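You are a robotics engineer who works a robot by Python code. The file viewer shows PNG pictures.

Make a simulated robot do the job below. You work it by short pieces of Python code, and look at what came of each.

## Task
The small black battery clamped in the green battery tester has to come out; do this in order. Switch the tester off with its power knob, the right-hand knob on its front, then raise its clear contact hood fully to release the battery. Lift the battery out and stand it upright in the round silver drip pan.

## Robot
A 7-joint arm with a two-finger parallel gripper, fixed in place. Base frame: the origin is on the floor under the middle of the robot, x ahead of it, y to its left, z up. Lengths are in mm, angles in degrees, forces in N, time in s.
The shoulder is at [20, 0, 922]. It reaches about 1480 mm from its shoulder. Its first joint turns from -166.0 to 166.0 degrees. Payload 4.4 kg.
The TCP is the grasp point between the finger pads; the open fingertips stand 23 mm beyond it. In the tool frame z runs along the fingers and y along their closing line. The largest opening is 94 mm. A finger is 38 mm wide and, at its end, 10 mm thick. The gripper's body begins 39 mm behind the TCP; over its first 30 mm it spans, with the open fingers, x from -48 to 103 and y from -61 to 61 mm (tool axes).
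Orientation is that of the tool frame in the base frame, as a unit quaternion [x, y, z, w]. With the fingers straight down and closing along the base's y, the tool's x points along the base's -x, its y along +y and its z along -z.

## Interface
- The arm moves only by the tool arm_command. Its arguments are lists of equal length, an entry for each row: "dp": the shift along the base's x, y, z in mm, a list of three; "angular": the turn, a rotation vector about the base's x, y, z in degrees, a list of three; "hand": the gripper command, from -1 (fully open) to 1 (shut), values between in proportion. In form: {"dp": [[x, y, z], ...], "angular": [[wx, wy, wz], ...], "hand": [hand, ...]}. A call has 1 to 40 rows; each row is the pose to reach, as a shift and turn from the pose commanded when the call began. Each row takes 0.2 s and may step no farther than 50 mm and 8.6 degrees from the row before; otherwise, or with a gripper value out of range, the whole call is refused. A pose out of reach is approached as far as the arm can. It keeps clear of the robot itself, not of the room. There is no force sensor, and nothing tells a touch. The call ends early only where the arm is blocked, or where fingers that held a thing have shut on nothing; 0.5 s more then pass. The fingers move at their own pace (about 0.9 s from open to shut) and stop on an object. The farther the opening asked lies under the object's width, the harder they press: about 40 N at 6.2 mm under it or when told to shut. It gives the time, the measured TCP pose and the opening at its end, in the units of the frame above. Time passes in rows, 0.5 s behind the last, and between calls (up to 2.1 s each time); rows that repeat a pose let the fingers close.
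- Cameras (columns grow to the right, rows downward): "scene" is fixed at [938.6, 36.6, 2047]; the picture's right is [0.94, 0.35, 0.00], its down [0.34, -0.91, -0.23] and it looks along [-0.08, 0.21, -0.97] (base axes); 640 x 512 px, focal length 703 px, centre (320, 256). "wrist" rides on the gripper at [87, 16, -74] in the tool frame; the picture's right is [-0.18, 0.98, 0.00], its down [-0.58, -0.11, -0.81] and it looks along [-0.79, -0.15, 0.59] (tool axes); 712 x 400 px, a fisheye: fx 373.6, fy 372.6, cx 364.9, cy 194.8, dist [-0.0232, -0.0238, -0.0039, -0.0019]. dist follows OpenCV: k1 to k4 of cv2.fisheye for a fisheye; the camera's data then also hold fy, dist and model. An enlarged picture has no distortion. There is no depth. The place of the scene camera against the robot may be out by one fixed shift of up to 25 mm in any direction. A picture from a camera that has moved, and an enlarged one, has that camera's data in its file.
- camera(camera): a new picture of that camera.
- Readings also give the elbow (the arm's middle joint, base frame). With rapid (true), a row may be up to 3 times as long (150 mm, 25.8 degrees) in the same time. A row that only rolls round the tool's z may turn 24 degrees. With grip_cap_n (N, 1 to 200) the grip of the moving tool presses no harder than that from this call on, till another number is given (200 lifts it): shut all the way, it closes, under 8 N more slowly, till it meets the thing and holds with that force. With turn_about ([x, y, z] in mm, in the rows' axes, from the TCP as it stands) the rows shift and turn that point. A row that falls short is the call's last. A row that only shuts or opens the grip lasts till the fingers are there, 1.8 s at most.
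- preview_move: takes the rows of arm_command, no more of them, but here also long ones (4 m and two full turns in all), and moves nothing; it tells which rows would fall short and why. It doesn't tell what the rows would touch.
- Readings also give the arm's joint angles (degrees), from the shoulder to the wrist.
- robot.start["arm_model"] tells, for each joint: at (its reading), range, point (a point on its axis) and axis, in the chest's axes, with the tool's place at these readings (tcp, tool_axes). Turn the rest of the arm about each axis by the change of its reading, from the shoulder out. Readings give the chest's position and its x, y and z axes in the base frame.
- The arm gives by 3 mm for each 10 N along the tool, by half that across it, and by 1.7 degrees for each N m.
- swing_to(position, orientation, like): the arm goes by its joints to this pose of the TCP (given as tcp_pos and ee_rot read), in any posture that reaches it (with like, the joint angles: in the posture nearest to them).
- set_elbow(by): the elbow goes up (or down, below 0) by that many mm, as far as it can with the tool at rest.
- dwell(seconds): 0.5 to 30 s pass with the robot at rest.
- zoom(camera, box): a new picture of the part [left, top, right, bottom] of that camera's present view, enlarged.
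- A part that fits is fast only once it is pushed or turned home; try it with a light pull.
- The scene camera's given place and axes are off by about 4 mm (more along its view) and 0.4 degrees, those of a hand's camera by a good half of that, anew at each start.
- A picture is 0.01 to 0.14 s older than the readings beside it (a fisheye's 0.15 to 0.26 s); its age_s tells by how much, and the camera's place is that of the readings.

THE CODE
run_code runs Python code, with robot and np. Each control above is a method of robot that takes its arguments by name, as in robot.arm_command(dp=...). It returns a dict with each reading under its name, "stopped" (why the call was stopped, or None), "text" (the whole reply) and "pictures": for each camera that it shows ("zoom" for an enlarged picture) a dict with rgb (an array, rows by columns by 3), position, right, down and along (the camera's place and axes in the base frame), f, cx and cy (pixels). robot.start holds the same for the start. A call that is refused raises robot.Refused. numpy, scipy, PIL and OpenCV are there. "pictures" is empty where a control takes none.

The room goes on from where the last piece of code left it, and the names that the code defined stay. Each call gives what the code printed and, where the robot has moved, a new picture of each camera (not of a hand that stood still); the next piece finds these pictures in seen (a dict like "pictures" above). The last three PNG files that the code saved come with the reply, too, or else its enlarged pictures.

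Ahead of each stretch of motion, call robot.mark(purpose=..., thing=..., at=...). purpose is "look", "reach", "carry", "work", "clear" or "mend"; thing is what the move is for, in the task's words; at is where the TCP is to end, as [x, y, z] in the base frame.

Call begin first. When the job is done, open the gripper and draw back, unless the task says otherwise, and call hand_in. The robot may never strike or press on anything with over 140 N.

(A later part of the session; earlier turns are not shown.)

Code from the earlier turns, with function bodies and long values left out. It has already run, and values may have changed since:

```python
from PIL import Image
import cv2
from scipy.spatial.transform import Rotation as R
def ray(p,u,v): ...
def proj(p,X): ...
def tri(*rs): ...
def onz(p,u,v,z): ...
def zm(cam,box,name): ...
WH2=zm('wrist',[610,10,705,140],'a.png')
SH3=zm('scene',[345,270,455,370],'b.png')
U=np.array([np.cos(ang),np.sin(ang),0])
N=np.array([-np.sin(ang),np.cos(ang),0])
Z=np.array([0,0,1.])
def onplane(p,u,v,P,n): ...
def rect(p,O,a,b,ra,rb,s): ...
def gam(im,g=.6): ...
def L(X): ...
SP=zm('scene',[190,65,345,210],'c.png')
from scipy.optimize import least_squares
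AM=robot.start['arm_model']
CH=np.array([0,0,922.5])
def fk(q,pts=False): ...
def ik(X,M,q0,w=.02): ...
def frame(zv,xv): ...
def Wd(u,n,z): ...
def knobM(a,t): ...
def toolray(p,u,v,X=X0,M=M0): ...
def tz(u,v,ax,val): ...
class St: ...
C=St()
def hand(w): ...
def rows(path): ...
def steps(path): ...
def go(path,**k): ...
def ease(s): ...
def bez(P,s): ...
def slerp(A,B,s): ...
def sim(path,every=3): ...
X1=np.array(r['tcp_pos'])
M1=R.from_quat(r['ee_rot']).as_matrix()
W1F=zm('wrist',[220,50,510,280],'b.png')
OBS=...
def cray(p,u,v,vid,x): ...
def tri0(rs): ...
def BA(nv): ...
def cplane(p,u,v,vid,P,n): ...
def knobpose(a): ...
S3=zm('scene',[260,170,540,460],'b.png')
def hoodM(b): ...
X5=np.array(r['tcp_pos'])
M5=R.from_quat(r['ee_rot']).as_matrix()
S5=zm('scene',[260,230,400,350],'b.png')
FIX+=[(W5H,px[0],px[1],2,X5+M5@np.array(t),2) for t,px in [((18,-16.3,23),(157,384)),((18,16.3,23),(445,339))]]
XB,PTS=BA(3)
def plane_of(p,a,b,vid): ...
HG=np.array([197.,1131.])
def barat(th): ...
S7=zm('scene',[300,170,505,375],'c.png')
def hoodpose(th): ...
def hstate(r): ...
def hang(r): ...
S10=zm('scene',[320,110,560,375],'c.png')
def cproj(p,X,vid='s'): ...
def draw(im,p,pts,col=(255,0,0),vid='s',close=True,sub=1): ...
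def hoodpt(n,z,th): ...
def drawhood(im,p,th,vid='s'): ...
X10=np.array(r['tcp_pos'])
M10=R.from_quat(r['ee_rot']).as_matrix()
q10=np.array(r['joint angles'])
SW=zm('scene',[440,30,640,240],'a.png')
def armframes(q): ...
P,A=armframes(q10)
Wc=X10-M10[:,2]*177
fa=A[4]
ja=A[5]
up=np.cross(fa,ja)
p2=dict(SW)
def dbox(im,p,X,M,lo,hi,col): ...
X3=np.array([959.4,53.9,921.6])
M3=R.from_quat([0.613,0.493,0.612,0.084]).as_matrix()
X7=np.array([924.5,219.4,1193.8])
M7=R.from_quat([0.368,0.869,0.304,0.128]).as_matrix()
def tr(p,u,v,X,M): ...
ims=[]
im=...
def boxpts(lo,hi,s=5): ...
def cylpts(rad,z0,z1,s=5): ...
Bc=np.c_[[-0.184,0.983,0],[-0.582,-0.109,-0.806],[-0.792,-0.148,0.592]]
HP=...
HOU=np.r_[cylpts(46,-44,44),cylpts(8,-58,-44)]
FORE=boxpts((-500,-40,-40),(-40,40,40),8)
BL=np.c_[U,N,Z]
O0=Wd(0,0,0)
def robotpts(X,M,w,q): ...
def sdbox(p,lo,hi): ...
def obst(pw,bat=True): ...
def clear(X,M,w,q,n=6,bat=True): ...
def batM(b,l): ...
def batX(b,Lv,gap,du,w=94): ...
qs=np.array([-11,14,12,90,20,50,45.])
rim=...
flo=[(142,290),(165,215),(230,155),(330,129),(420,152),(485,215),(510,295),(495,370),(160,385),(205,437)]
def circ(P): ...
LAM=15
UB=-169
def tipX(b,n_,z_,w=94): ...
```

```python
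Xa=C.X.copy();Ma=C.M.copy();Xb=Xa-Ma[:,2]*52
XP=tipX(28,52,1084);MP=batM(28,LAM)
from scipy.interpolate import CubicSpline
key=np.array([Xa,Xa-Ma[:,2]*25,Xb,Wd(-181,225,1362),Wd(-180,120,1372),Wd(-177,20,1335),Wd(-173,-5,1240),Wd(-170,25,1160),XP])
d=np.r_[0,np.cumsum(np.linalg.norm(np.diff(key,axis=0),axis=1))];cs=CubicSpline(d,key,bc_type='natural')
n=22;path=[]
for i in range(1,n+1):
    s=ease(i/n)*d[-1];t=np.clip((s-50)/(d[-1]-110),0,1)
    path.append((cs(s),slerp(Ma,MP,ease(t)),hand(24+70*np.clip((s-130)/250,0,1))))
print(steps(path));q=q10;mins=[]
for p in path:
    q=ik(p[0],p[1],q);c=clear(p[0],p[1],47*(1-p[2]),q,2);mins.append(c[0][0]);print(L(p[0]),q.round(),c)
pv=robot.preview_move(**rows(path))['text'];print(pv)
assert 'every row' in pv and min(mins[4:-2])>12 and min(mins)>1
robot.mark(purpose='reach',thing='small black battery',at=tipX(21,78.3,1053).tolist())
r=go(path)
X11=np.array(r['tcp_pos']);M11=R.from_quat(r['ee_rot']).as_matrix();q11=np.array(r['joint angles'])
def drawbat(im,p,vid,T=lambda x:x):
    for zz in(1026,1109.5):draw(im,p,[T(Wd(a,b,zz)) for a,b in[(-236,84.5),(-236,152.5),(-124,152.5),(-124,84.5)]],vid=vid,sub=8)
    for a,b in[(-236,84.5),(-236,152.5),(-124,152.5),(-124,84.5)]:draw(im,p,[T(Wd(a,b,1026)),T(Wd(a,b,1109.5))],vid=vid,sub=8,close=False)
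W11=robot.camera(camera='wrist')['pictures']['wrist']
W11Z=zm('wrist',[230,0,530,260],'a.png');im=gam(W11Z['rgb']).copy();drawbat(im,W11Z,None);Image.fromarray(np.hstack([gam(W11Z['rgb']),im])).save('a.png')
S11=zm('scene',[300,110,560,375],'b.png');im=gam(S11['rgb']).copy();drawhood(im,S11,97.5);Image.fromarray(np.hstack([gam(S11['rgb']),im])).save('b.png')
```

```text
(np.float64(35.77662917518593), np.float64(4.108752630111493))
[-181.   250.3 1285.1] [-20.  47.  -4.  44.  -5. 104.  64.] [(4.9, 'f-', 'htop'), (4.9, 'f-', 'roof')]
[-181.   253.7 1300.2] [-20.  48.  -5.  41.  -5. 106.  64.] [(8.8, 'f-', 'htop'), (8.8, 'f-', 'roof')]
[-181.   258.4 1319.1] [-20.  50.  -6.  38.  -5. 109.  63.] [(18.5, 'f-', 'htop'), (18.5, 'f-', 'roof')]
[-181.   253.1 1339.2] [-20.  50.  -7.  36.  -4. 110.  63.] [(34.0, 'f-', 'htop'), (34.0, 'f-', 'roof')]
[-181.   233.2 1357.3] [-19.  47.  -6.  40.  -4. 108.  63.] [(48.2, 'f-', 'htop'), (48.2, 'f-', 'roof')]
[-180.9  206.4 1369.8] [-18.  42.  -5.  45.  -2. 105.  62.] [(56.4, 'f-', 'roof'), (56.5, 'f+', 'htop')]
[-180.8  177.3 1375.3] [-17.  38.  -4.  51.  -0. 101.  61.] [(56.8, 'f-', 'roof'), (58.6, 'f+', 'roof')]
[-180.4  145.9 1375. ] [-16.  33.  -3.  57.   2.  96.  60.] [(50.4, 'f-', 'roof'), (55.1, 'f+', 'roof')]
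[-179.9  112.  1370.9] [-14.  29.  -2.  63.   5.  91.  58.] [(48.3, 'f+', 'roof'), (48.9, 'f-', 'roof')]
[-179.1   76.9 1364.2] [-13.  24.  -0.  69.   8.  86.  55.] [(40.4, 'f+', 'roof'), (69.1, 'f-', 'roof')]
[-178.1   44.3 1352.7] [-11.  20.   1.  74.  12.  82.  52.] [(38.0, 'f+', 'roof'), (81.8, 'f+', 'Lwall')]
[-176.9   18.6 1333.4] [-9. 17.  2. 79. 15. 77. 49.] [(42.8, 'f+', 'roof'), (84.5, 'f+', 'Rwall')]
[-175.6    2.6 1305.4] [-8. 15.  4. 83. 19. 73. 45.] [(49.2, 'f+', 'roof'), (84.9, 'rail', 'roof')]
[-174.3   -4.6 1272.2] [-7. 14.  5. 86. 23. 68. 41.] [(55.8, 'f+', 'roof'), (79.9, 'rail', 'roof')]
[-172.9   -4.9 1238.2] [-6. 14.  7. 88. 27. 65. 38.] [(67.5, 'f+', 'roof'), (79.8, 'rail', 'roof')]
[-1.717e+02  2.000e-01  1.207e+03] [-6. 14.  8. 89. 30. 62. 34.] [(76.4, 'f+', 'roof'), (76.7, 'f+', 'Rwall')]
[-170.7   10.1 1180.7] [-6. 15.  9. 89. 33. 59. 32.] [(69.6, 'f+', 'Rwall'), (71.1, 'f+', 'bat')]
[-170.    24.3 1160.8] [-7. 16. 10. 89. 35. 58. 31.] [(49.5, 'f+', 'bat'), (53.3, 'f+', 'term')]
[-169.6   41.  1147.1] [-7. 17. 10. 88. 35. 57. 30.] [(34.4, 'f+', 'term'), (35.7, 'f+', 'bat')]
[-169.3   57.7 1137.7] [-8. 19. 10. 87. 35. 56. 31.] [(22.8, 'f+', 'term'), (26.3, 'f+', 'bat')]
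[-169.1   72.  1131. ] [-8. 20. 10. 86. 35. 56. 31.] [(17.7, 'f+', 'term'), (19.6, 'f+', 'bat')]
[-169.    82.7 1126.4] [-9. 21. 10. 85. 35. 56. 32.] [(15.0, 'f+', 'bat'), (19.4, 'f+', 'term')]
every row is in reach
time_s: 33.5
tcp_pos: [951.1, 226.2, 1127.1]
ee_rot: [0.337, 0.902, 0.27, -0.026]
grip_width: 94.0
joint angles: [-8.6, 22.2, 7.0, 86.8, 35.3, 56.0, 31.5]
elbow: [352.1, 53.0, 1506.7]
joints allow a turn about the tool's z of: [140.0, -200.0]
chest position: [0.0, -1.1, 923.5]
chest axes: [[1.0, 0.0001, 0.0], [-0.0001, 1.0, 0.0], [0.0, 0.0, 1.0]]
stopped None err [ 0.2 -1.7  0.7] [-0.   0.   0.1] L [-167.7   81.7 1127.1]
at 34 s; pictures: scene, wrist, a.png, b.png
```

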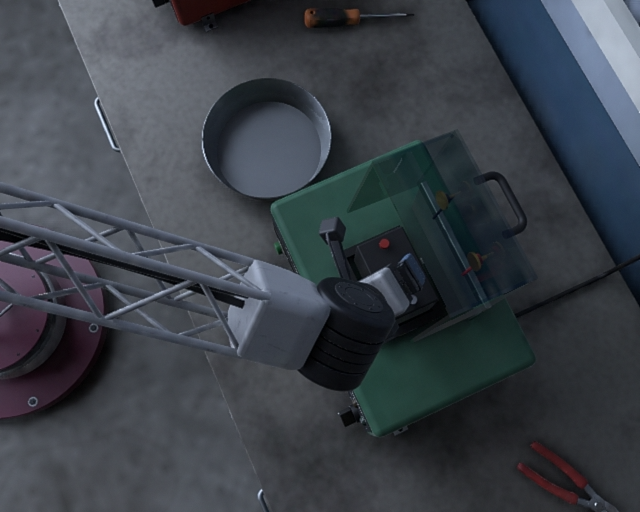

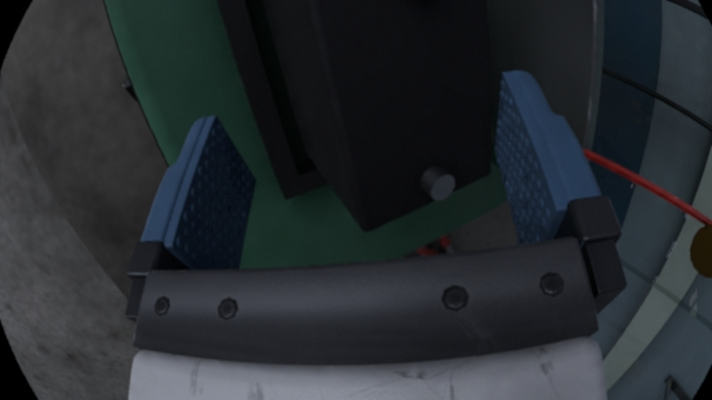

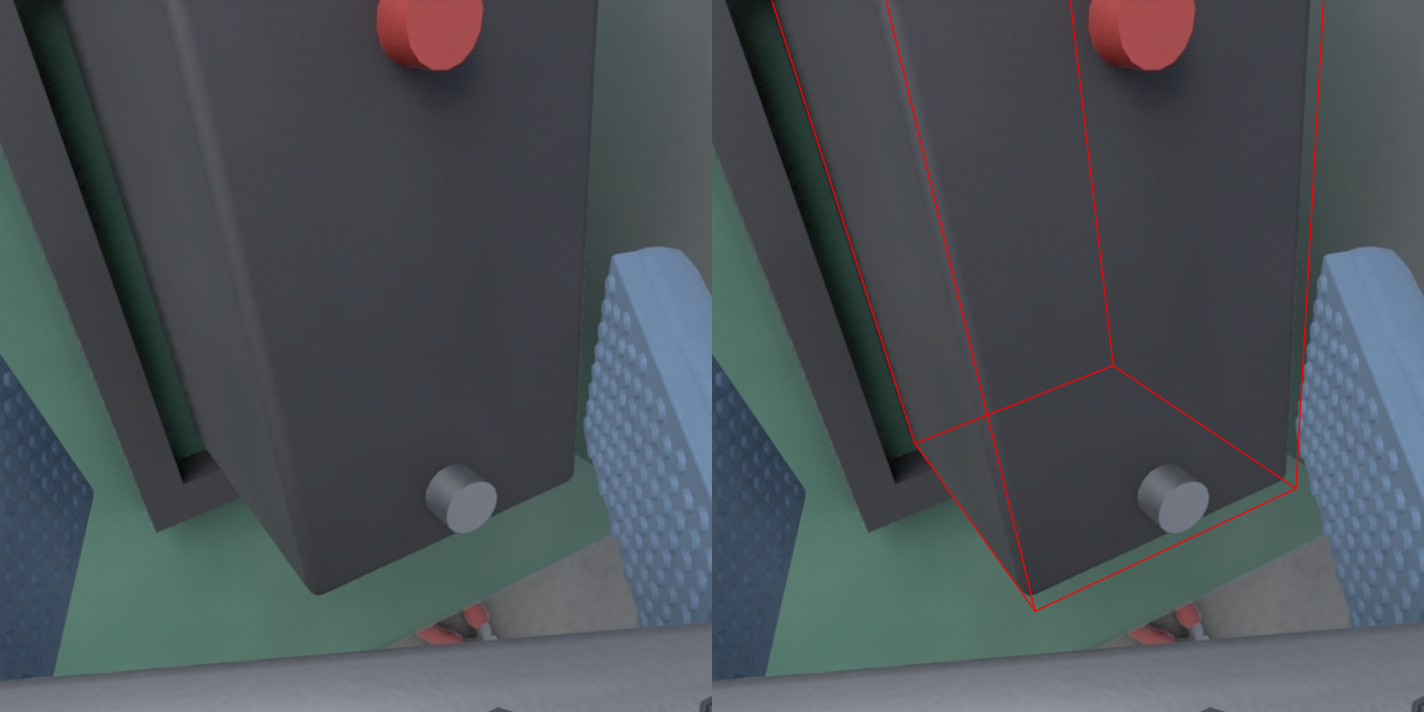

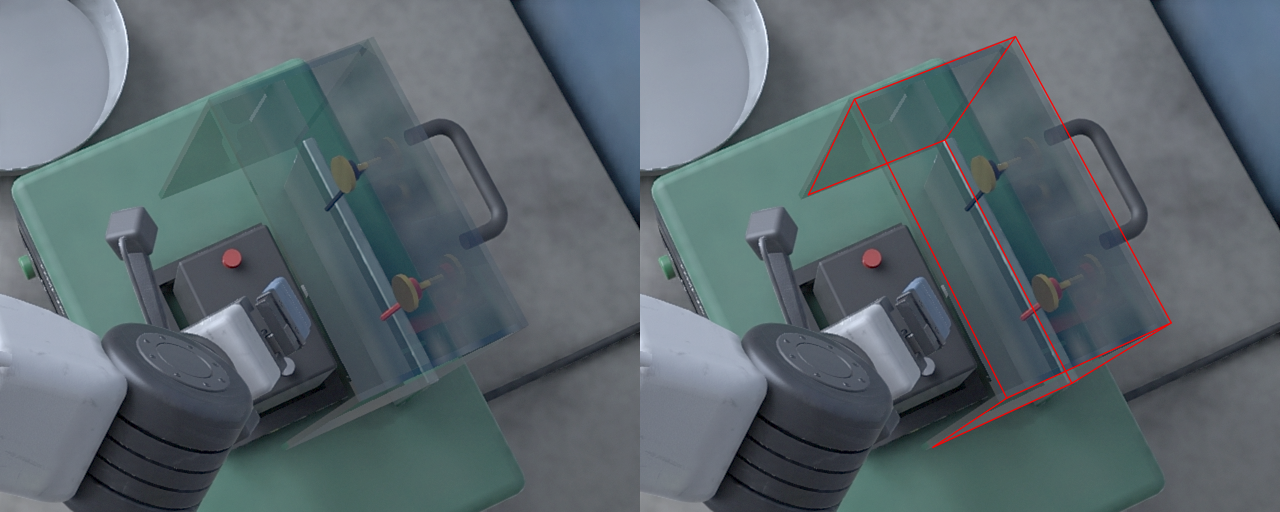

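```python
OBS['batFR']=[(W11Z,318,596,3),(SH3,283,258,'s')]
OBS['batRR']=[(W11Z,574,478,3),(SH3,519,152,'s')]
OBS['tneg']=[(W11Z,472,507,3),(S10,266,366,'s')]
OBS['tpos']=[(W11Z,445,20,3),(S10,212,258,'s')]
OBS['crFR']=[(W11Z,157,531,3),(SH3,215,386,'s')]
OBS['crFRi']=[(W11Z,183,484,3),(SH3,232,326,'s')]
FIX+=[(W11Z,px[0],px[1],3,X11+M11@np.array(t),3) for t,px in [((18,48.3,23),(613,255)),((-18,-48.3,23),(94,490))]]
XB,PTS=BA(4)
zt=(PTS['batFR'][2]+PTS['batRR'][2])/2
print('rear edge',[L(cplane(W11Z,*q,3,[0,0,zt],Z)) for q in [(599,0),(588,230),(575,465)]])
print('front edge',[L(cplane(W11Z,*q,3,[0,0,zt],Z)) for q in [(174,5),(243,290),(312,580)]])
print('front bottom edge',[L(cplane(W11Z,*q,3,PTS['batFR'],N)) for q in [(66,0),(135,225),(205,445)]])
print('front bottom edge z1025',[L(cplane(W11Z,*q,3,[0,0,1025],Z)) for q in [(66,0),(135,225),(205,445)]])
print('cradle floor corner',L(cplane(W11Z,178,459,3,PTS['crFRi'],U)))
im=gam(S11['rgb']).copy()
for k,v in robotpts(X11,M11,94,q11).items():
    if k in('cam','brk','hou','f+','box'):
        c=np.array([cproj(S11,x) for x in v[::3]]).astype('f4');cv2.polylines(im,[cv2.convexHull(c).astype('i4')],True,(255,255,0),1)
Image.fromarray(im).resize((1280,1024)).save('a.png')
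```

```text
scene [ -2.31   2.46 -19.18   0.24  -0.16  -0.07] wrist [-0.34 -2.21 -1.11  0.    0.05  0.08]
green [998.2  66.3 971.2] [-21.6   1.4 971.2] [0.3, 0.3]
amber [978.3  86.3 971.4] [-49.8   1.6 971.4] [0.2, 0.2]
ptop [977.3  50.3 926.7] [-25.1 -24.7 926.7] [0.3, 0.3, 0.3]
plow [971.6  55.9 919.2] [-33.1 -24.7 919.2] [0.3, 0.4, 0.6]
O [969.2 100.9 933.4] [-66.5   5.5 933.4] [0.3, 0.3]
redc [ 994.4  228.1 1128.5] [-138.3  113.5 1128.5] [0.3, 0.5, 0.5]
hingeR [1092.5  253.4 1130.3] [ -86.5  200.6 1130.3] [0.2, 0.2]
hingeL [ 959.9  384.3 1132.5] [-272.8  200.1 1132.5] [0.3, 0.3]
hR [ 948.   194.2 1162.1] [-147.3   56.8 1162.1] [0.2, 0.2]
hL [ 901.   241.3 1161.7] [-213.8   57.1 1161.7] [0.3, 0.3]
ptr [1013.1   55.3 1009.2] [  -3.2    4.1 1009.2] [0.0, 0.0]
br1 [1060.9   66.2  851.8] [ 23.   45.5 851.8] [0.0, 0.0]
br2 [1077.7   83.   852.9] [ 23.1  69.3 852.9] [0.1, 0.1]
hoodFLb [ 845.3  272.7 1025.9] [-275.5   40.1 1025.9] [0.0, 0.0]
cradleFL [ 876.7  272.9 1037.9] [-253.4   62.4 1037.9] [0.0, 0.0]
batFL [ 905.6  276.1 1109.5] [-235.1   85.  1109.5] [0.1, 0.1]
plateRF [1089.1  250.9 1129.3] [ -87.1  196.5 1129.3] [0.6, 0.6]
hoodFRt [ 978.8  138.1 1133.1] [ -85.9   38.7 1133.1] [0.2, 0.2]
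hoodFRb [ 980.3  140.7 1021.1] [ -86.7   41.6 1021.1] [1.3, 1.3]
legR [ 950.2  193.8 1133.2] [-145.5   58.1 1133.2] [0.6, 0.6]
redend [1051.4  285.3 1128.5] [-138.1  194.3 1128.5] [0.3, 0.3]
term [ 994.4  228.4 1116.8] [-138.5  113.8 1116.8] [0.3, 0.3]
batFR [ 983.5  198.7 1105.7] [-125.3   85.  1105.7] [0.3, 0.3]
batRR [1031.8  246.4 1105.4] [-124.6  152.9 1105.4] [0.2, 0.2]
tneg [ 997.6  232.1 1115. ] [-138.8  118.6 1115. ] [0.1, 0.1]
tpos [ 938.   290.2 1116.8] [-222.   117.9 1116.8] [0.0, 0.0]
crFR [ 980.7  170.4 1034.5] [-107.3   63.  1034.5] [0.4, 0.4]
crFRi [ 979.7  187.5 1036.2] [-120.1   74.4 1036.2] [0.2, 0.2]
rear edge [array([-217.9,  153.5, 1105.6]), array([-182.1,  153.5, 1105.6]), array([-128.5,  153. , 1105.6])]
front edge [array([-230. ,   85.6, 1105.6]), array([-192.7,   85.4, 1105.6]), array([-130.1,   85. , 1105.6])]
front bottom edge [array([-232.8,   85. , 1031.7]), array([-187.9,   85. , 1028.1]), array([-124.2,   85. , 1027.3])]
front bottom edge z1025 [array([-232.8,   86.1, 1025. ]), array([-187.2,   85.5, 1025. ]), array([-122.8,   85.4, 1025. ])]
cradle floor corner [-120.1   76.8 1022.1]
at 34 s; pictures: a.png
```

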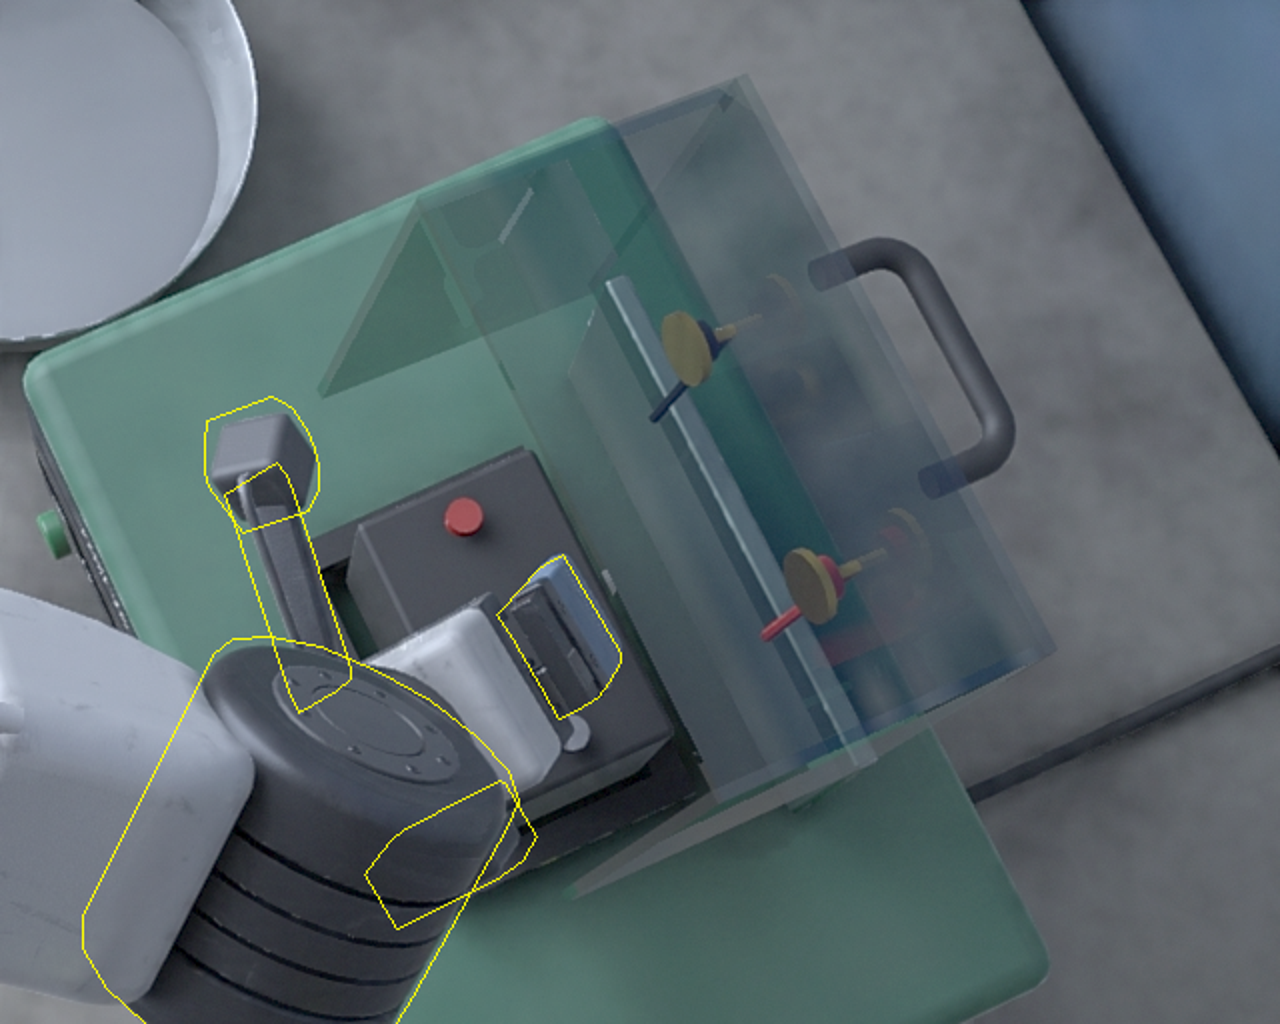

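```python
_obst=obst
def obst(pw,bat=True):
    o=_obst(pw,False);p=(pw-O0)@BL
    o['cradle']=sdbox(p,(-253,62,1025),(-107,170,1036.5))
    if bat:
        o['bat']=sdbox(p,(-236,85,1024),(-124.5,153.3,1107));o['term']=np.minimum(sdbox(p,(-228,112,1100),(-216,124,1116)),sdbox(p,(-145,112,1100),(-133,124,1116)))
    return o
BG=19.5
keys=[(27.5,58,1083),(26.5,67,1081),(25.5,74,1078),(24.5,77,1074),(23,77.5,1068),(21.7,77.8,1061),(20.4,78.3,1055),(BG,78.7,1050.5)]
path=[(tipX(*k),batM(k[0],LAM),-1) for k in keys]
q=q11
for p in path:
    q=ik(p[0],p[1],q);c=clear(p[0],p[1],94,q,7);print(L(p[0]),c);assert c[0][0]>3
r=go(path)
X12=np.array(r['tcp_pos']);M12=R.from_quat(r['ee_rot']).as_matrix();q12=np.array(r['joint angles'])
print(clear(X12,M12,94,q12,8))
W12=robot.camera(camera='wrist')['pictures']['wrist'];Image.fromarray(gam(W12['rgb'],.5)).resize((1424,800)).save('a.png')
S12=zm('scene',[300,110,560,375],'b.png');Image.fromarray(gam(S12['rgb'])).save('b.png')
```

```text
Traceback (most recent call last):
  File "code26", line 14, in <module>
    q=ik(p[0],p[1],q);c=clear(p[0],p[1],94,q,7);print(L(p[0]),c);assert c[0][0]>3
                        ~~~~~^^^^^^^^^^^^^^^^^^
  File "code22", line 35, in clear
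    res=[(round(float(d),1),a,b) for a,p in robotpts(X,M,w,q).items() for b,d in obst(p,bat).items()]
                ~~~~~^^^
TypeError: only length-1 arrays can be converted to Python scalars
at 34 s; pictures: none, as the robot has not moved
```

```python
def obst(pw,bat=True):
    o=_obst(pw,False);p=(pw-O0)@BL
    o['cradle']=sdbox(p,(-253,62,1025),(-107,170,1036.5)).min()
    if bat:
        o['bat']=sdbox(p,(-236,85,1024),(-124.5,153.3,1107)).min();o['term']=np.minimum(sdbox(p,(-228,112,1100),(-216,124,1116)),sdbox(p,(-145,112,1100),(-133,124,1116))).min()
    return o
q=q11
for p in path:
    q=ik(p[0],p[1],q);c=clear(p[0],p[1],94,q,7);print(L(p[0]),c);assert c[0][0]>3
r=go(path)
X12=np.array(r['tcp_pos']);M12=R.from_quat(r['ee_rot']).as_matrix();q12=np.array(r['joint angles'])
print(clear(X12,M12,94,q12,8))
W12=robot.camera(camera='wrist')['pictures']['wrist'];Image.fromarray(gam(W12['rgb'],.5)).resize((1424,800)).save('a.png')
S12=zm('scene',[300,110,560,375],'b.png');Image.fromarray(gam(S12['rgb'])).save('b.png')
```

```text
[-169.    89.1 1125.1] [(15.7, 'f+', 'bat'), (18.2, 'box', 'Rwall'), (22.8, 'f+', 'term'), (25.1, 'f-', 'bat'), (26.7, 'f+', 'htop'), (28.3, 'body', 'Rwall'), (33.7, 'cam', 'Lwall')]
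[-169.    98.8 1122.6] [(12.2, 'f+', 'bat'), (13.5, 'box', 'Rwall'), (16.2, 'f-', 'bat'), (18.9, 'f+', 'htop'), (23.3, 'cam', 'Lwall'), (27.2, 'hou', 'roof'), (27.4, 'body', 'Rwall')]
[-169.   106.5 1119. ] [(9.2, 'f-', 'bat'), (10.4, 'box', 'Rwall'), (10.7, 'f+', 'bat'), (13.9, 'f+', 'htop'), (15.8, 'cam', 'Lwall'), (17.9, 'hou', 'roof'), (24.3, 'body', 'Rwall')]
[-169.   110.2 1114.4] [(6.3, 'f-', 'bat'), (9.6, 'f+', 'htop'), (10.4, 'box', 'Rwall'), (10.9, 'f+', 'bat'), (12.9, 'cam', 'Lwall'), (13.0, 'hou', 'roof'), (21.6, 'body', 'Rwall')]
[-169.   111.8 1107.5] [(5.9, 'f-', 'bat'), (9.0, 'f+', 'bat'), (10.1, 'hou', 'roof'), (10.2, 'f+', 'htop'), (10.4, 'box', 'Rwall'), (11.8, 'cam', 'Lwall'), (19.5, 'body', 'Rwall')]
[-169.   113.  1099.7] [(5.7, 'f-', 'bat'), (6.8, 'f+', 'bat'), (9.2, 'hou', 'roof'), (10.4, 'box', 'Rwall'), (11.0, 'cam', 'Lwall'), (12.0, 'f+', 'htop'), (15.2, 'rail', 'bat')]
[-169.   114.3 1092.9] [(5.3, 'f-', 'bat'), (5.6, 'f+', 'bat'), (7.8, 'hou', 'roof'), (8.8, 'rail', 'bat'), (9.9, 'rail', 'term'), (10.0, 'cam', 'Lwall'), (10.4, 'box', 'Rwall')]
[-169.   115.3 1087.9] [(4.1, 'rail', 'bat'), (4.8, 'f+', 'bat'), (4.8, 'rail', 'term'), (4.9, 'f-', 'bat'), (6.8, 'f-', 'cradle'), (7.3, 'box', 'bat'), (7.7, 'hou', 'roof')]
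time_s: 35.6
tcp_pos: [974.6, 249.4, 1088.2]
ee_rot: [0.352, 0.912, 0.205, -0.054]
grip_width: 94.0
joint angles: [-10.6, 26.9, 6.5, 82.6, 27.5, 59.5, 39.5]
elbow: [393.5, 71.1, 1479.5]
joints allow a turn about the tool's z of: [130.0, -210.0]
chest position: [0.0, -1.1, 923.5]
chest axes: [[1.0, 0.0, 0.0], [0.0, 1.0, 0.0], [0.0, 0.0, 1.0]]
stopped None err [ 0.8 -1.6  0.3] [ 0.  -0.1 -0. ] L [-167.3  114.7 1088.2]
[(4.3, 'f+', 'bat'), (4.6, 'rail', 'bat'), (5.2, 'rail', 'term'), (5.5, 'f-', 'bat'), (7.0, 'f-', 'cradle'), (8.4, 'box', 'bat'), (8.5, 'hou', 'roof'), (8.8, 'box', 'Rwall')]
at 36 s; pictures: scene, wrist, a.png, b.png
```

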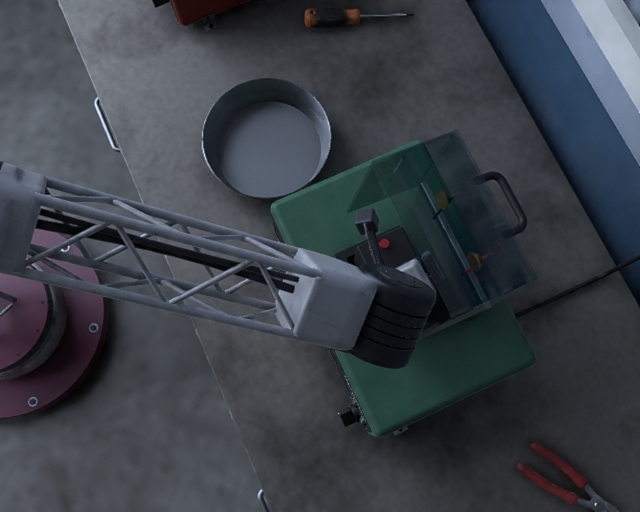

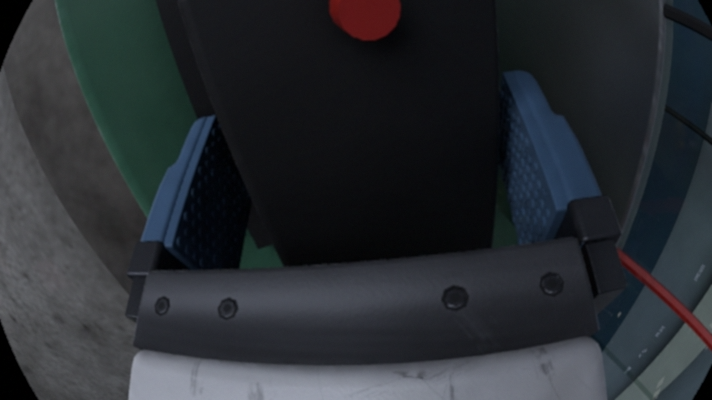

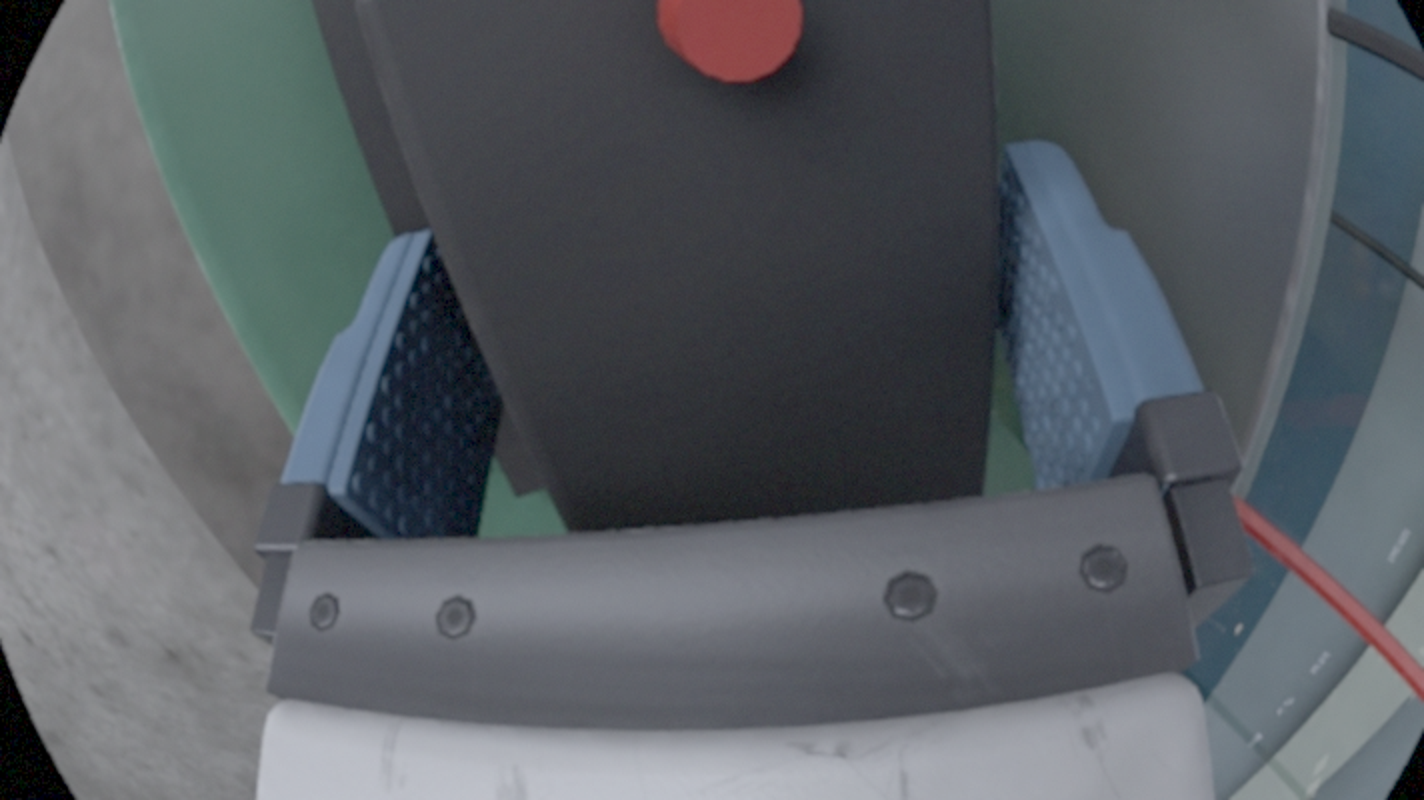

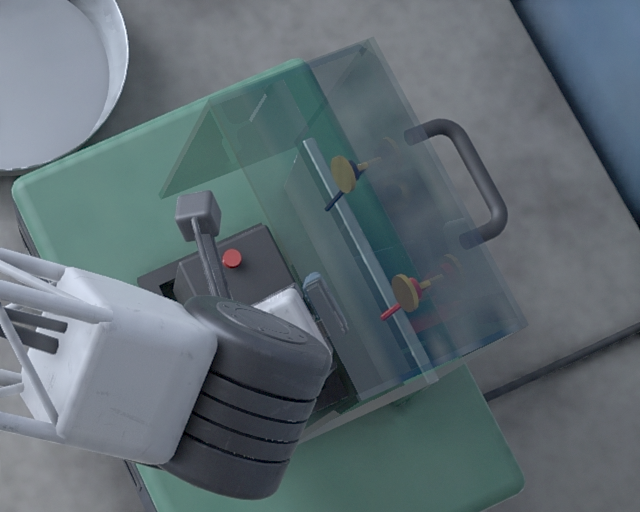

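```python
H=hoodM(BG);MG=batM(BG,LAM)
def edge(t):
    t=np.radians(t);return Wd(UB,86+67.3*np.cos(t)-83*np.sin(t),1024+67.3*np.sin(t)+83*np.cos(t))
Lc=23-(edge(0)-C.X)@H[:,2];print('overlap',Lc)
ts=[0,2.5,5.5,9,12.5,15.5,18];ws=[89,86,83,80,77,74,73]
path=[(edge(t)+H[:,2]*(Lc-23)-H[:,1]*(w/2),MG,hand(wc)) for t,w,wc in zip(ts,ws,[86,82.7,79.4,76.1,72.8,72.8,72.8])]
XG=edge(BG)+H[:,2]*(Lc-23)-H[:,1]*34.2
path.append((XG,MG,hand(72.8)));path.append((XG,MG,1))
q=q12
for p in path:
    q=ik(p[0],p[1],q);c=clear(p[0],p[1],80,q,4,False);print(L(p[0]),c);assert c[0][0]>4
robot.mark(purpose='reach',thing='small black battery',at=XG.tolist())
r=go(path,grip_cap_n=200)
X13=np.array(r['tcp_pos']);M13=R.from_quat(r['ee_rot']).as_matrix();q13=np.array(r['joint angles'])
W13=robot.camera(camera='wrist')['pictures']['wrist'];im=gam(W13['rgb'],.5).copy()
PV=Wd(-180,86,1024);RT=R.from_rotvec(U*np.radians(BG))
drawbat(im,W13,None,lambda x:PV+RT.apply(x-PV));Image.fromarray(im).resize((1424,800)).save('a.png')
S13=zm('scene',[300,170,500,375],'b.png');im=gam(S13['rgb']).copy();drawbat(im,S13,'s',lambda x:PV+RT.apply(x-PV));Image.fromarray(np.hstack([gam(S13['rgb']),im])).save('b.png')
```

```text
overlap 28.357252547868676
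[-169.   113.1 1087.1] [(8.3, 'f-', 'cradle'), (9.8, 'cam', 'Lwall'), (10.0, 'hou', 'roof'), (10.4, 'box', 'Rwall')]
[-169.   110.9 1090.5] [(9.3, 'hou', 'roof'), (10.4, 'box', 'Rwall'), (10.4, 'cam', 'Lwall'), (11.7, 'f-', 'cradle')]
[-169.   107.7 1094.2] [(9.8, 'hou', 'roof'), (10.4, 'box', 'Rwall'), (11.1, 'cam', 'Lwall'), (15.3, 'hou', 'Rwall')]
[-169.   103.6 1098.1] [(10.4, 'box', 'Rwall'), (11.3, 'hou', 'roof'), (11.9, 'cam', 'Lwall'), (18.5, 'hou', 'Rwall')]
[-169.    99.2 1101.7] [(10.4, 'box', 'Rwall'), (12.9, 'cam', 'Lwall'), (13.2, 'hou', 'roof'), (21.8, 'hou', 'Rwall')]
[-169.    95.6 1104.6] [(10.5, 'box', 'Rwall'), (14.4, 'cam', 'Lwall'), (15.1, 'hou', 'roof'), (24.6, 'body', 'Rwall')]
[-169.    91.7 1106.5] [(11.8, 'box', 'Rwall'), (16.9, 'cam', 'Lwall'), (18.0, 'hou', 'roof'), (26.6, 'body', 'Rwall')]
[-169.    91.3 1108.2] [(12.1, 'box', 'Rwall'), (17.3, 'cam', 'Lwall'), (17.7, 'hou', 'roof'), (27.0, 'body', 'Rwall')]
[-169.    91.3 1108.2] [(12.1, 'box', 'Rwall'), (17.3, 'cam', 'Lwall'), (17.7, 'hou', 'roof'), (27.0, 'body', 'Rwall')]
time_s: 37.9
tcp_pos: [956.3, 235.4, 1104.8]
ee_rot: [0.354, 0.911, 0.204, -0.057]
grip_width: 72.7
joint angles: [-9.9, 24.8, 6.6, 84.2, 27.3, 60.5, 39.4]
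elbow: [374.2, 62.3, 1491.0]
joints allow a turn about the tool's z of: [130.0, -210.0]
chest position: [0.0, -1.1, 923.5]
chest axes: [[1.0, 0.0, 0.0], [0.0, 1.0, 0.0], [0.0, 0.0, 1.0]]
stopped None err [-0.6  1.4 -3.4] [ 0.1  0.3 -0.2] L [-170.4   91.9 1104.8]
at 38 s; pictures: scene, wrist, a.png, b.png
```

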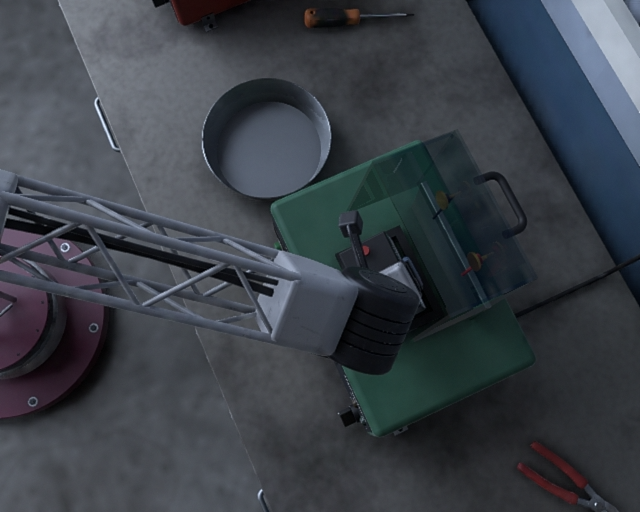

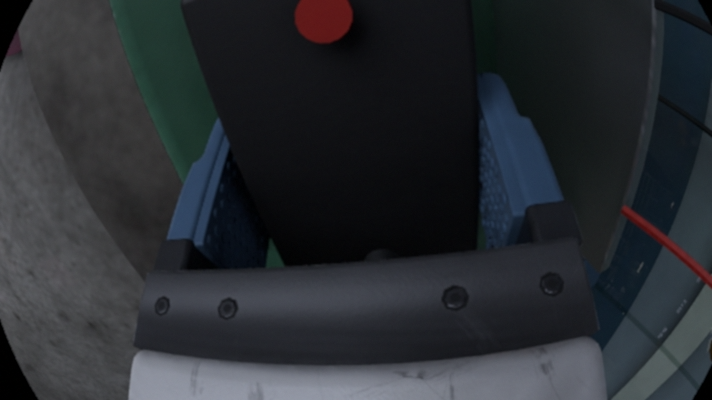

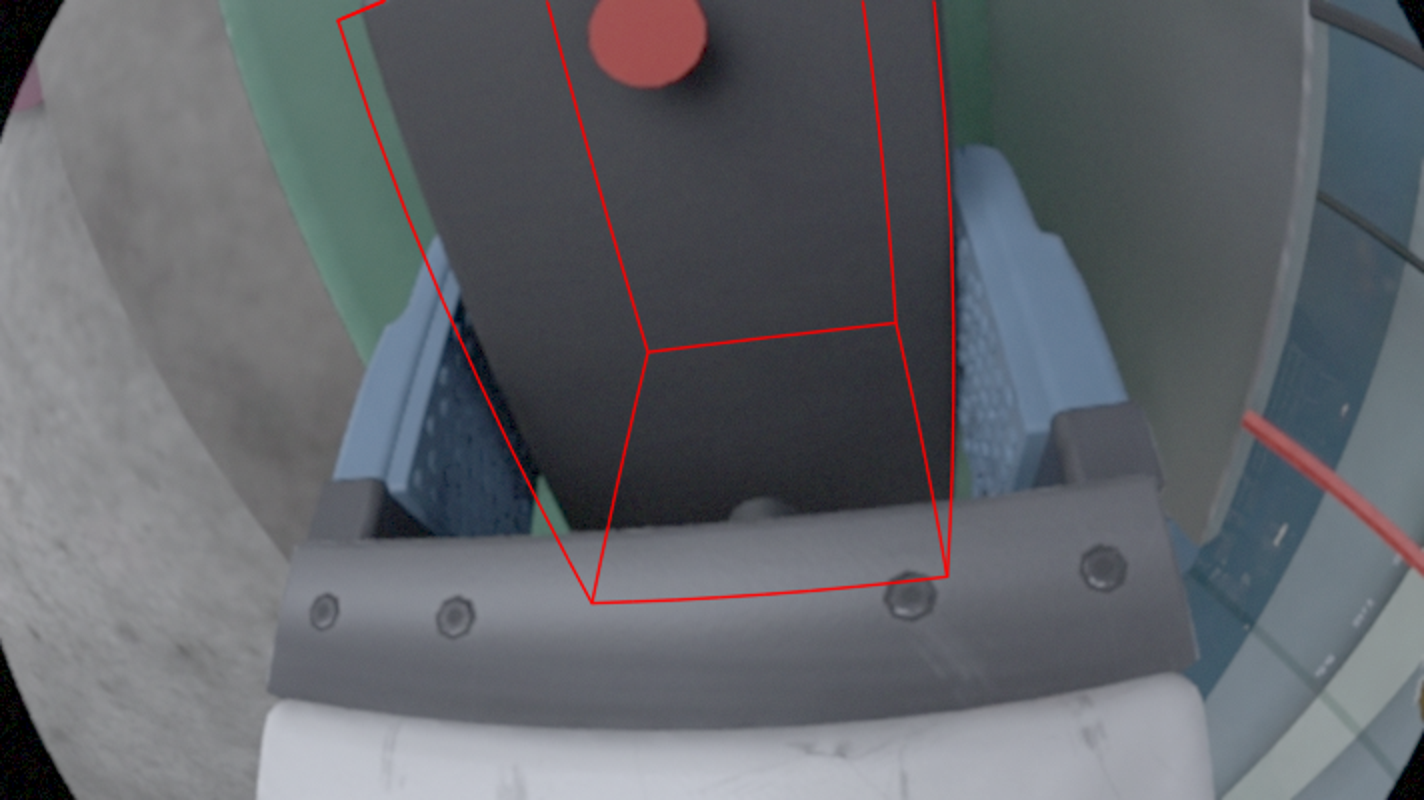

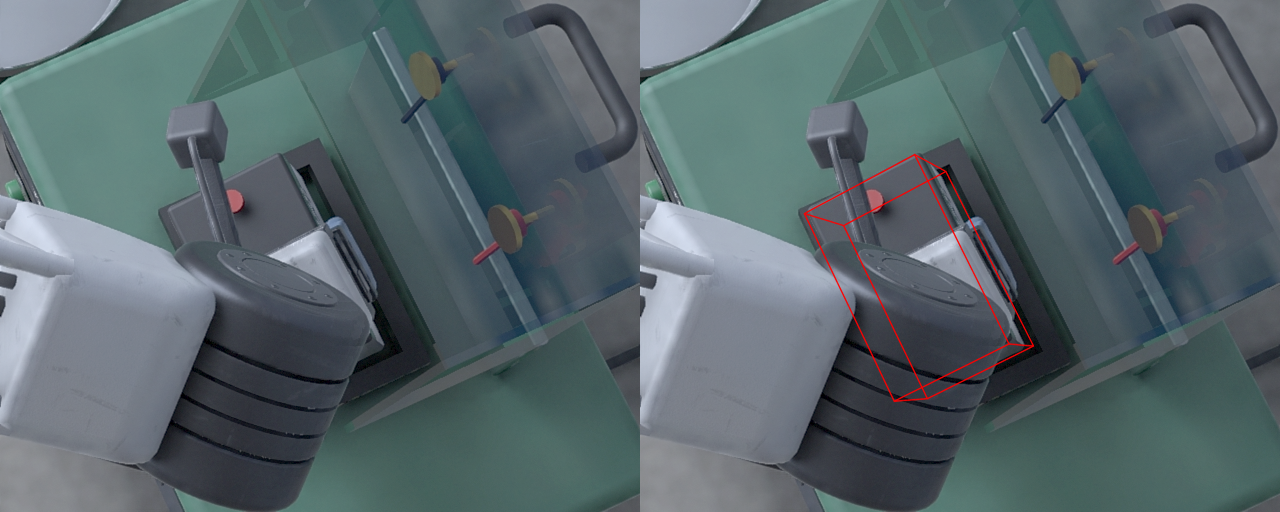

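```python
c=robot.camera(camera='wrist');print(c['text'],[k for k in c])
W13=c['pictures']['wrist']
W13a=zm('wrist',[160,0,420,270],'a.png');W13b=zm('wrist',[340,0,600,270],'a.png')
Image.fromarray(gam(np.hstack([W13a['rgb'],W13b['rgb']]),.6)).save('a.png')
S13=zm('scene',[335,210,425,290],'b.png');Image.fromarray(gam(S13['rgb'])).resize((1280,1024),Image.BICUBIC).save('b.png')
print(W13['position'],X13+M13@np.array([87,16,-74]))
```

```text
taken ['stopped', 'text', 'taken', 'pictures']
[ 901.6  270.5 1198.9] [ 899.35637625  269.65574191 1199.06010747]
at 38 s; pictures: a.png, b.png
```

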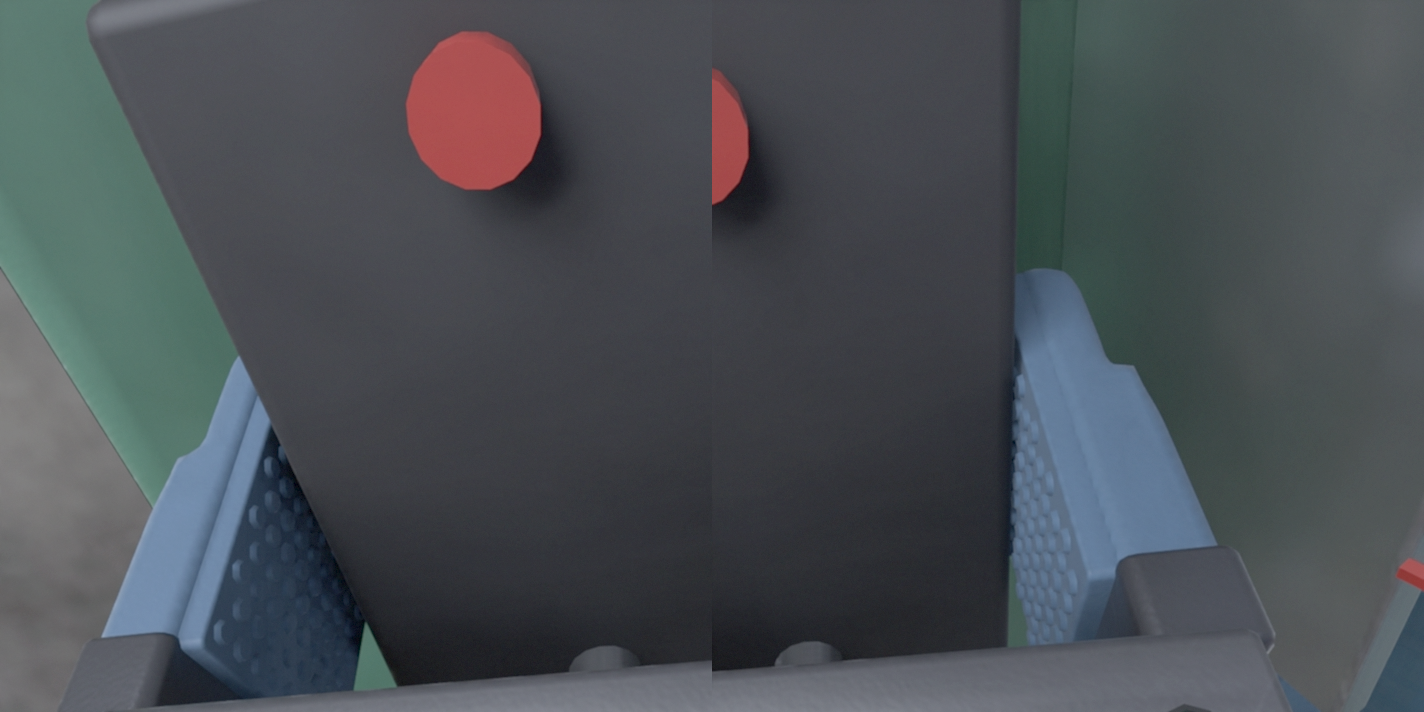

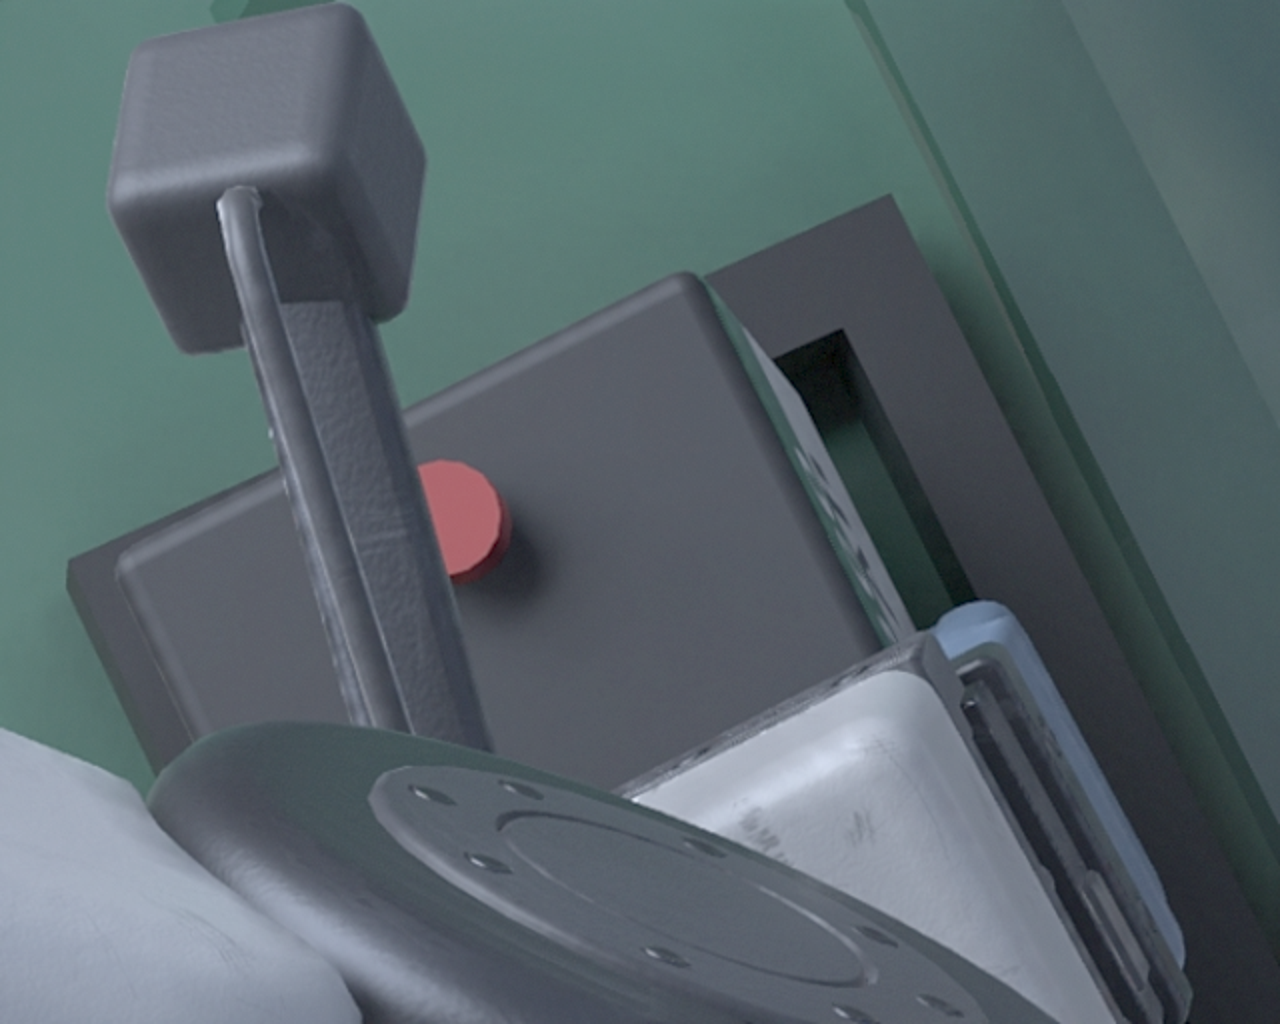

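```python
def fitbat(pts,lines,T0,R0,Hh=83):
    def f(x):
        Rb=R.from_rotvec(np.radians(x[3:])).as_matrix()@R0;T=T0+x[:3];out=[]
        for p,u,v,vid,P in pts:
            o,d=cray(p,u,v,vid,XB);out+=list(np.cross(T+Rb@np.array(P)-o,d)*(1 if vid=='s' else 2))
        for p,u,v,vid,P,D in lines:
            o,d=cray(p,u,v,vid,XB);n_=np.cross(d,Rb@np.array(D));out.append((T+Rb@np.array(P)-o)@n_/np.linalg.norm(n_)*(1 if vid=='s' else 2))
        return np.array(out)
    s=least_squares(f,np.zeros(6));print('res',s.fun.round(1))
    return T0+s.x[:3],R.from_rotvec(np.radians(s.x[3:])).as_matrix()@R0
ex=(1,0,0)
pts=[(W13a,474,111,None,(-41.8,0,9)),(S13,224,259,'s',(-41.8,0,9)),(S13,58,282,'s',(-55,-33.7,-1)),(S13,346,136,'s',(-55,33.7,-1)),(W13a,88,12,None,(-55,-33.7,-1))]
lines=[(W13a,*q,None,(0,-34,-1),ex) for q in[(128,115),(242,358),(397,683)]]+[(W13b,*q,None,(0,34,-1),ex) for q in[(308,10),(304,265),(296,640)]]+[(S13,*q,'s',(0,34.2,-82),ex) for q in[(401,197),(457,313)]]
Tb,Rb=fitbat(pts,lines,PV+RT.apply(Wd(-180,119,1107)-PV),RT.as_matrix()@BL)
def rep(Tb,Rb,X,M):
    print('top centre',L(Tb),'rot (u,n,z)',np.degrees(R.from_matrix(BL.T@Rb).as_rotvec()).round(1))
    print('bottom corners',[L(Tb+Rb@np.array([a,b,-83])) for a in(-55,55) for b in(-34,34)])
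    print('tcp in battery',(Rb.T@(X-Tb)).round(1),'tips',[(Rb.T@(X+M@np.array([0,s*36,23])-Tb)).round(1) for s in(-1,1)])
rep(Tb,Rb,X13,M13)
def tp(p,u,v,X,M,ax,val):
    o,d=cray(p,u,v,None,XB);o=M.T@(o-X);d=M.T@d;return (o+d*(val-o[ax])/d[ax]).round(1)
print('pad corners',tp(W13a,200,645,X13,M13,0,19),tp(W13b,378,570,X13,M13,0,19))
print('at 44:',tp(W1F,100,543,X1,M1,0,19),tp(W1F,540,497,X1,M1,0,19))
```

```text
res [ 0.8  0.1  0.2 -0.6 -0.6 -0.1 -1.   0.3  0.1 -0.4  0.   0.   0.4 -0.2
 -0.  -0.4 -0.5  0.2  0.2  0.3 -0.1  0.2 -0. ]
top centre [-182.2   91.8 1113. ] rot (u,n,z) [14.4 -0.6 -0.3]
bottom corners [array([-236.5,   79.8, 1023.6]), array([-236.2,  145.7, 1040.5]), array([-126.5,   79.1, 1024.6]), array([-126.2,  144.9, 1041.5])]
tcp in battery [11.7 -1.9 -8.1] tips [array([  5.4, -35.8, -33.2]), array([  5.5,  35.9, -27. ])]
pad corners [ 19.  -36.7 -30.9] [ 19.   38.3 -29.9]
at 44: [ 19.  -24.4 -29.3] [ 19.   23.1 -29. ]
at 38 s; pictures: none, as the robot has not moved
```

```python
PV=Wd(-181,79.5,1024);Xa=C.X.copy();Ma=C.M.copy()
Tin=M13.T@(Tb-X13);Rin=M13.T@Rb
BP=boxpts((-55.5,-34.2,-83),(55.5,34.2,0),4)
def batclear(X,M): 
    o=obst((BP@Rin.T+Tin)@M.T+X-Z*4.5,False);return sorted((round(float(v),1),k) for k,v in o.items())[:2]
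path=[]
for dz,dn,t in [(3,0,.4),(8,0,1.2),(14,0,2.2),(20,-1,3),(25,-5,3.4),(29,-13,3),(31,-23,2)]:
    Rt=R.from_rotvec(U*np.radians(t));path.append((PV+Rt.apply(Xa-PV)+Z*dz+N*dn,Rt.as_matrix()@Ma,1))
q=q13
for p in path:
    q=ik(p[0],p[1],q);c=clear(p[0],p[1],72,q,3,False);print(L(p[0]),c,batclear(*p[:2]));assert c[0][0]>8
robot.mark(purpose='carry',thing='small black battery',at=[698,446,927])
r=go(path)
X14=np.array(r['tcp_pos']);M14=R.from_quat(r['ee_rot']).as_matrix();q14=np.array(r['joint angles'])
W14a=zm('wrist',[160,0,420,270],'a.png');W14b=zm('wrist',[340,0,600,270],'a.png')
Image.fromarray(gam(np.hstack([W14a['rgb'],W14b['rgb']]),.6)).save('a.png')
S14=zm('scene',[310,210,400,290],'b.png');Image.fromarray(gam(S14['rgb'])).resize((1280,1024),Image.BICUBIC).save('b.png')
```

```text
[-169.    90.7 1111.3] [(12.9, 'box', 'Rwall'), (18.3, 'hou', 'roof'), (18.6, 'cam', 'Lwall')] [(-5.7, 'cradle'), (-0.8, 'tester')]
[-169.    89.5 1116.5] [(14.3, 'box', 'Rwall'), (20.2, 'hou', 'roof'), (21.2, 'cam', 'Lwall')] [(-5.7, 'cradle'), (4.2, 'tester')]
[-169.    88.  1122.6] [(16.0, 'box', 'Rwall'), (23.2, 'hou', 'roof'), (24.7, 'cam', 'Lwall')] [(-0.3, 'cradle'), (10.2, 'tester')]
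[-169.    85.9 1128.7] [(17.7, 'box', 'Rwall'), (26.6, 'hou', 'roof'), (27.5, 'body', 'Rwall')] [(5.7, 'cradle'), (16.2, 'tester')]
[-169.    81.3 1133.8] [(20.4, 'box', 'Rwall'), (28.6, 'body', 'Rwall'), (31.9, 'hou', 'roof')] [(10.7, 'cradle'), (21.2, 'tester')]
[-169.    73.9 1137.7] [(23.9, 'box', 'Rwall'), (31.5, 'body', 'Rwall'), (37.9, 'hou', 'roof')] [(14.7, 'cradle'), (25.2, 'tester')]
[-169.    65.3 1139.6] [(28.8, 'box', 'Rwall'), (34.9, 'body', 'Rwall'), (43.1, 'rail', 'Rwall')] [(17.8, 'cradle'), (27.2, 'tester')]
time_s: 39.8
tcp_pos: [938.1, 214.8, 1137.4]
ee_rot: [0.35, 0.909, 0.22, -0.048]
grip_width: 72.1
joint angles: [-8.6, 21.7, 6.6, 86.2, 29.0, 60.5, 37.2]
elbow: [345.5, 48.1, 1510.2]
joints allow a turn about the tool's z of: [130.0, -210.0]
chest position: [0.1, -1.1, 923.5]
chest axes: [[1.0, 0.0, -0.0001], [0.0, 1.0, 0.0], [0.0001, 0.0, 1.0]]
stopped None err [-0.5 -0.7 -2.2] [ 0.   0.  -0.2] L [-168.8   64.4 1137.4]
at 40 s; pictures: scene, wrist, a.png, b.png
```

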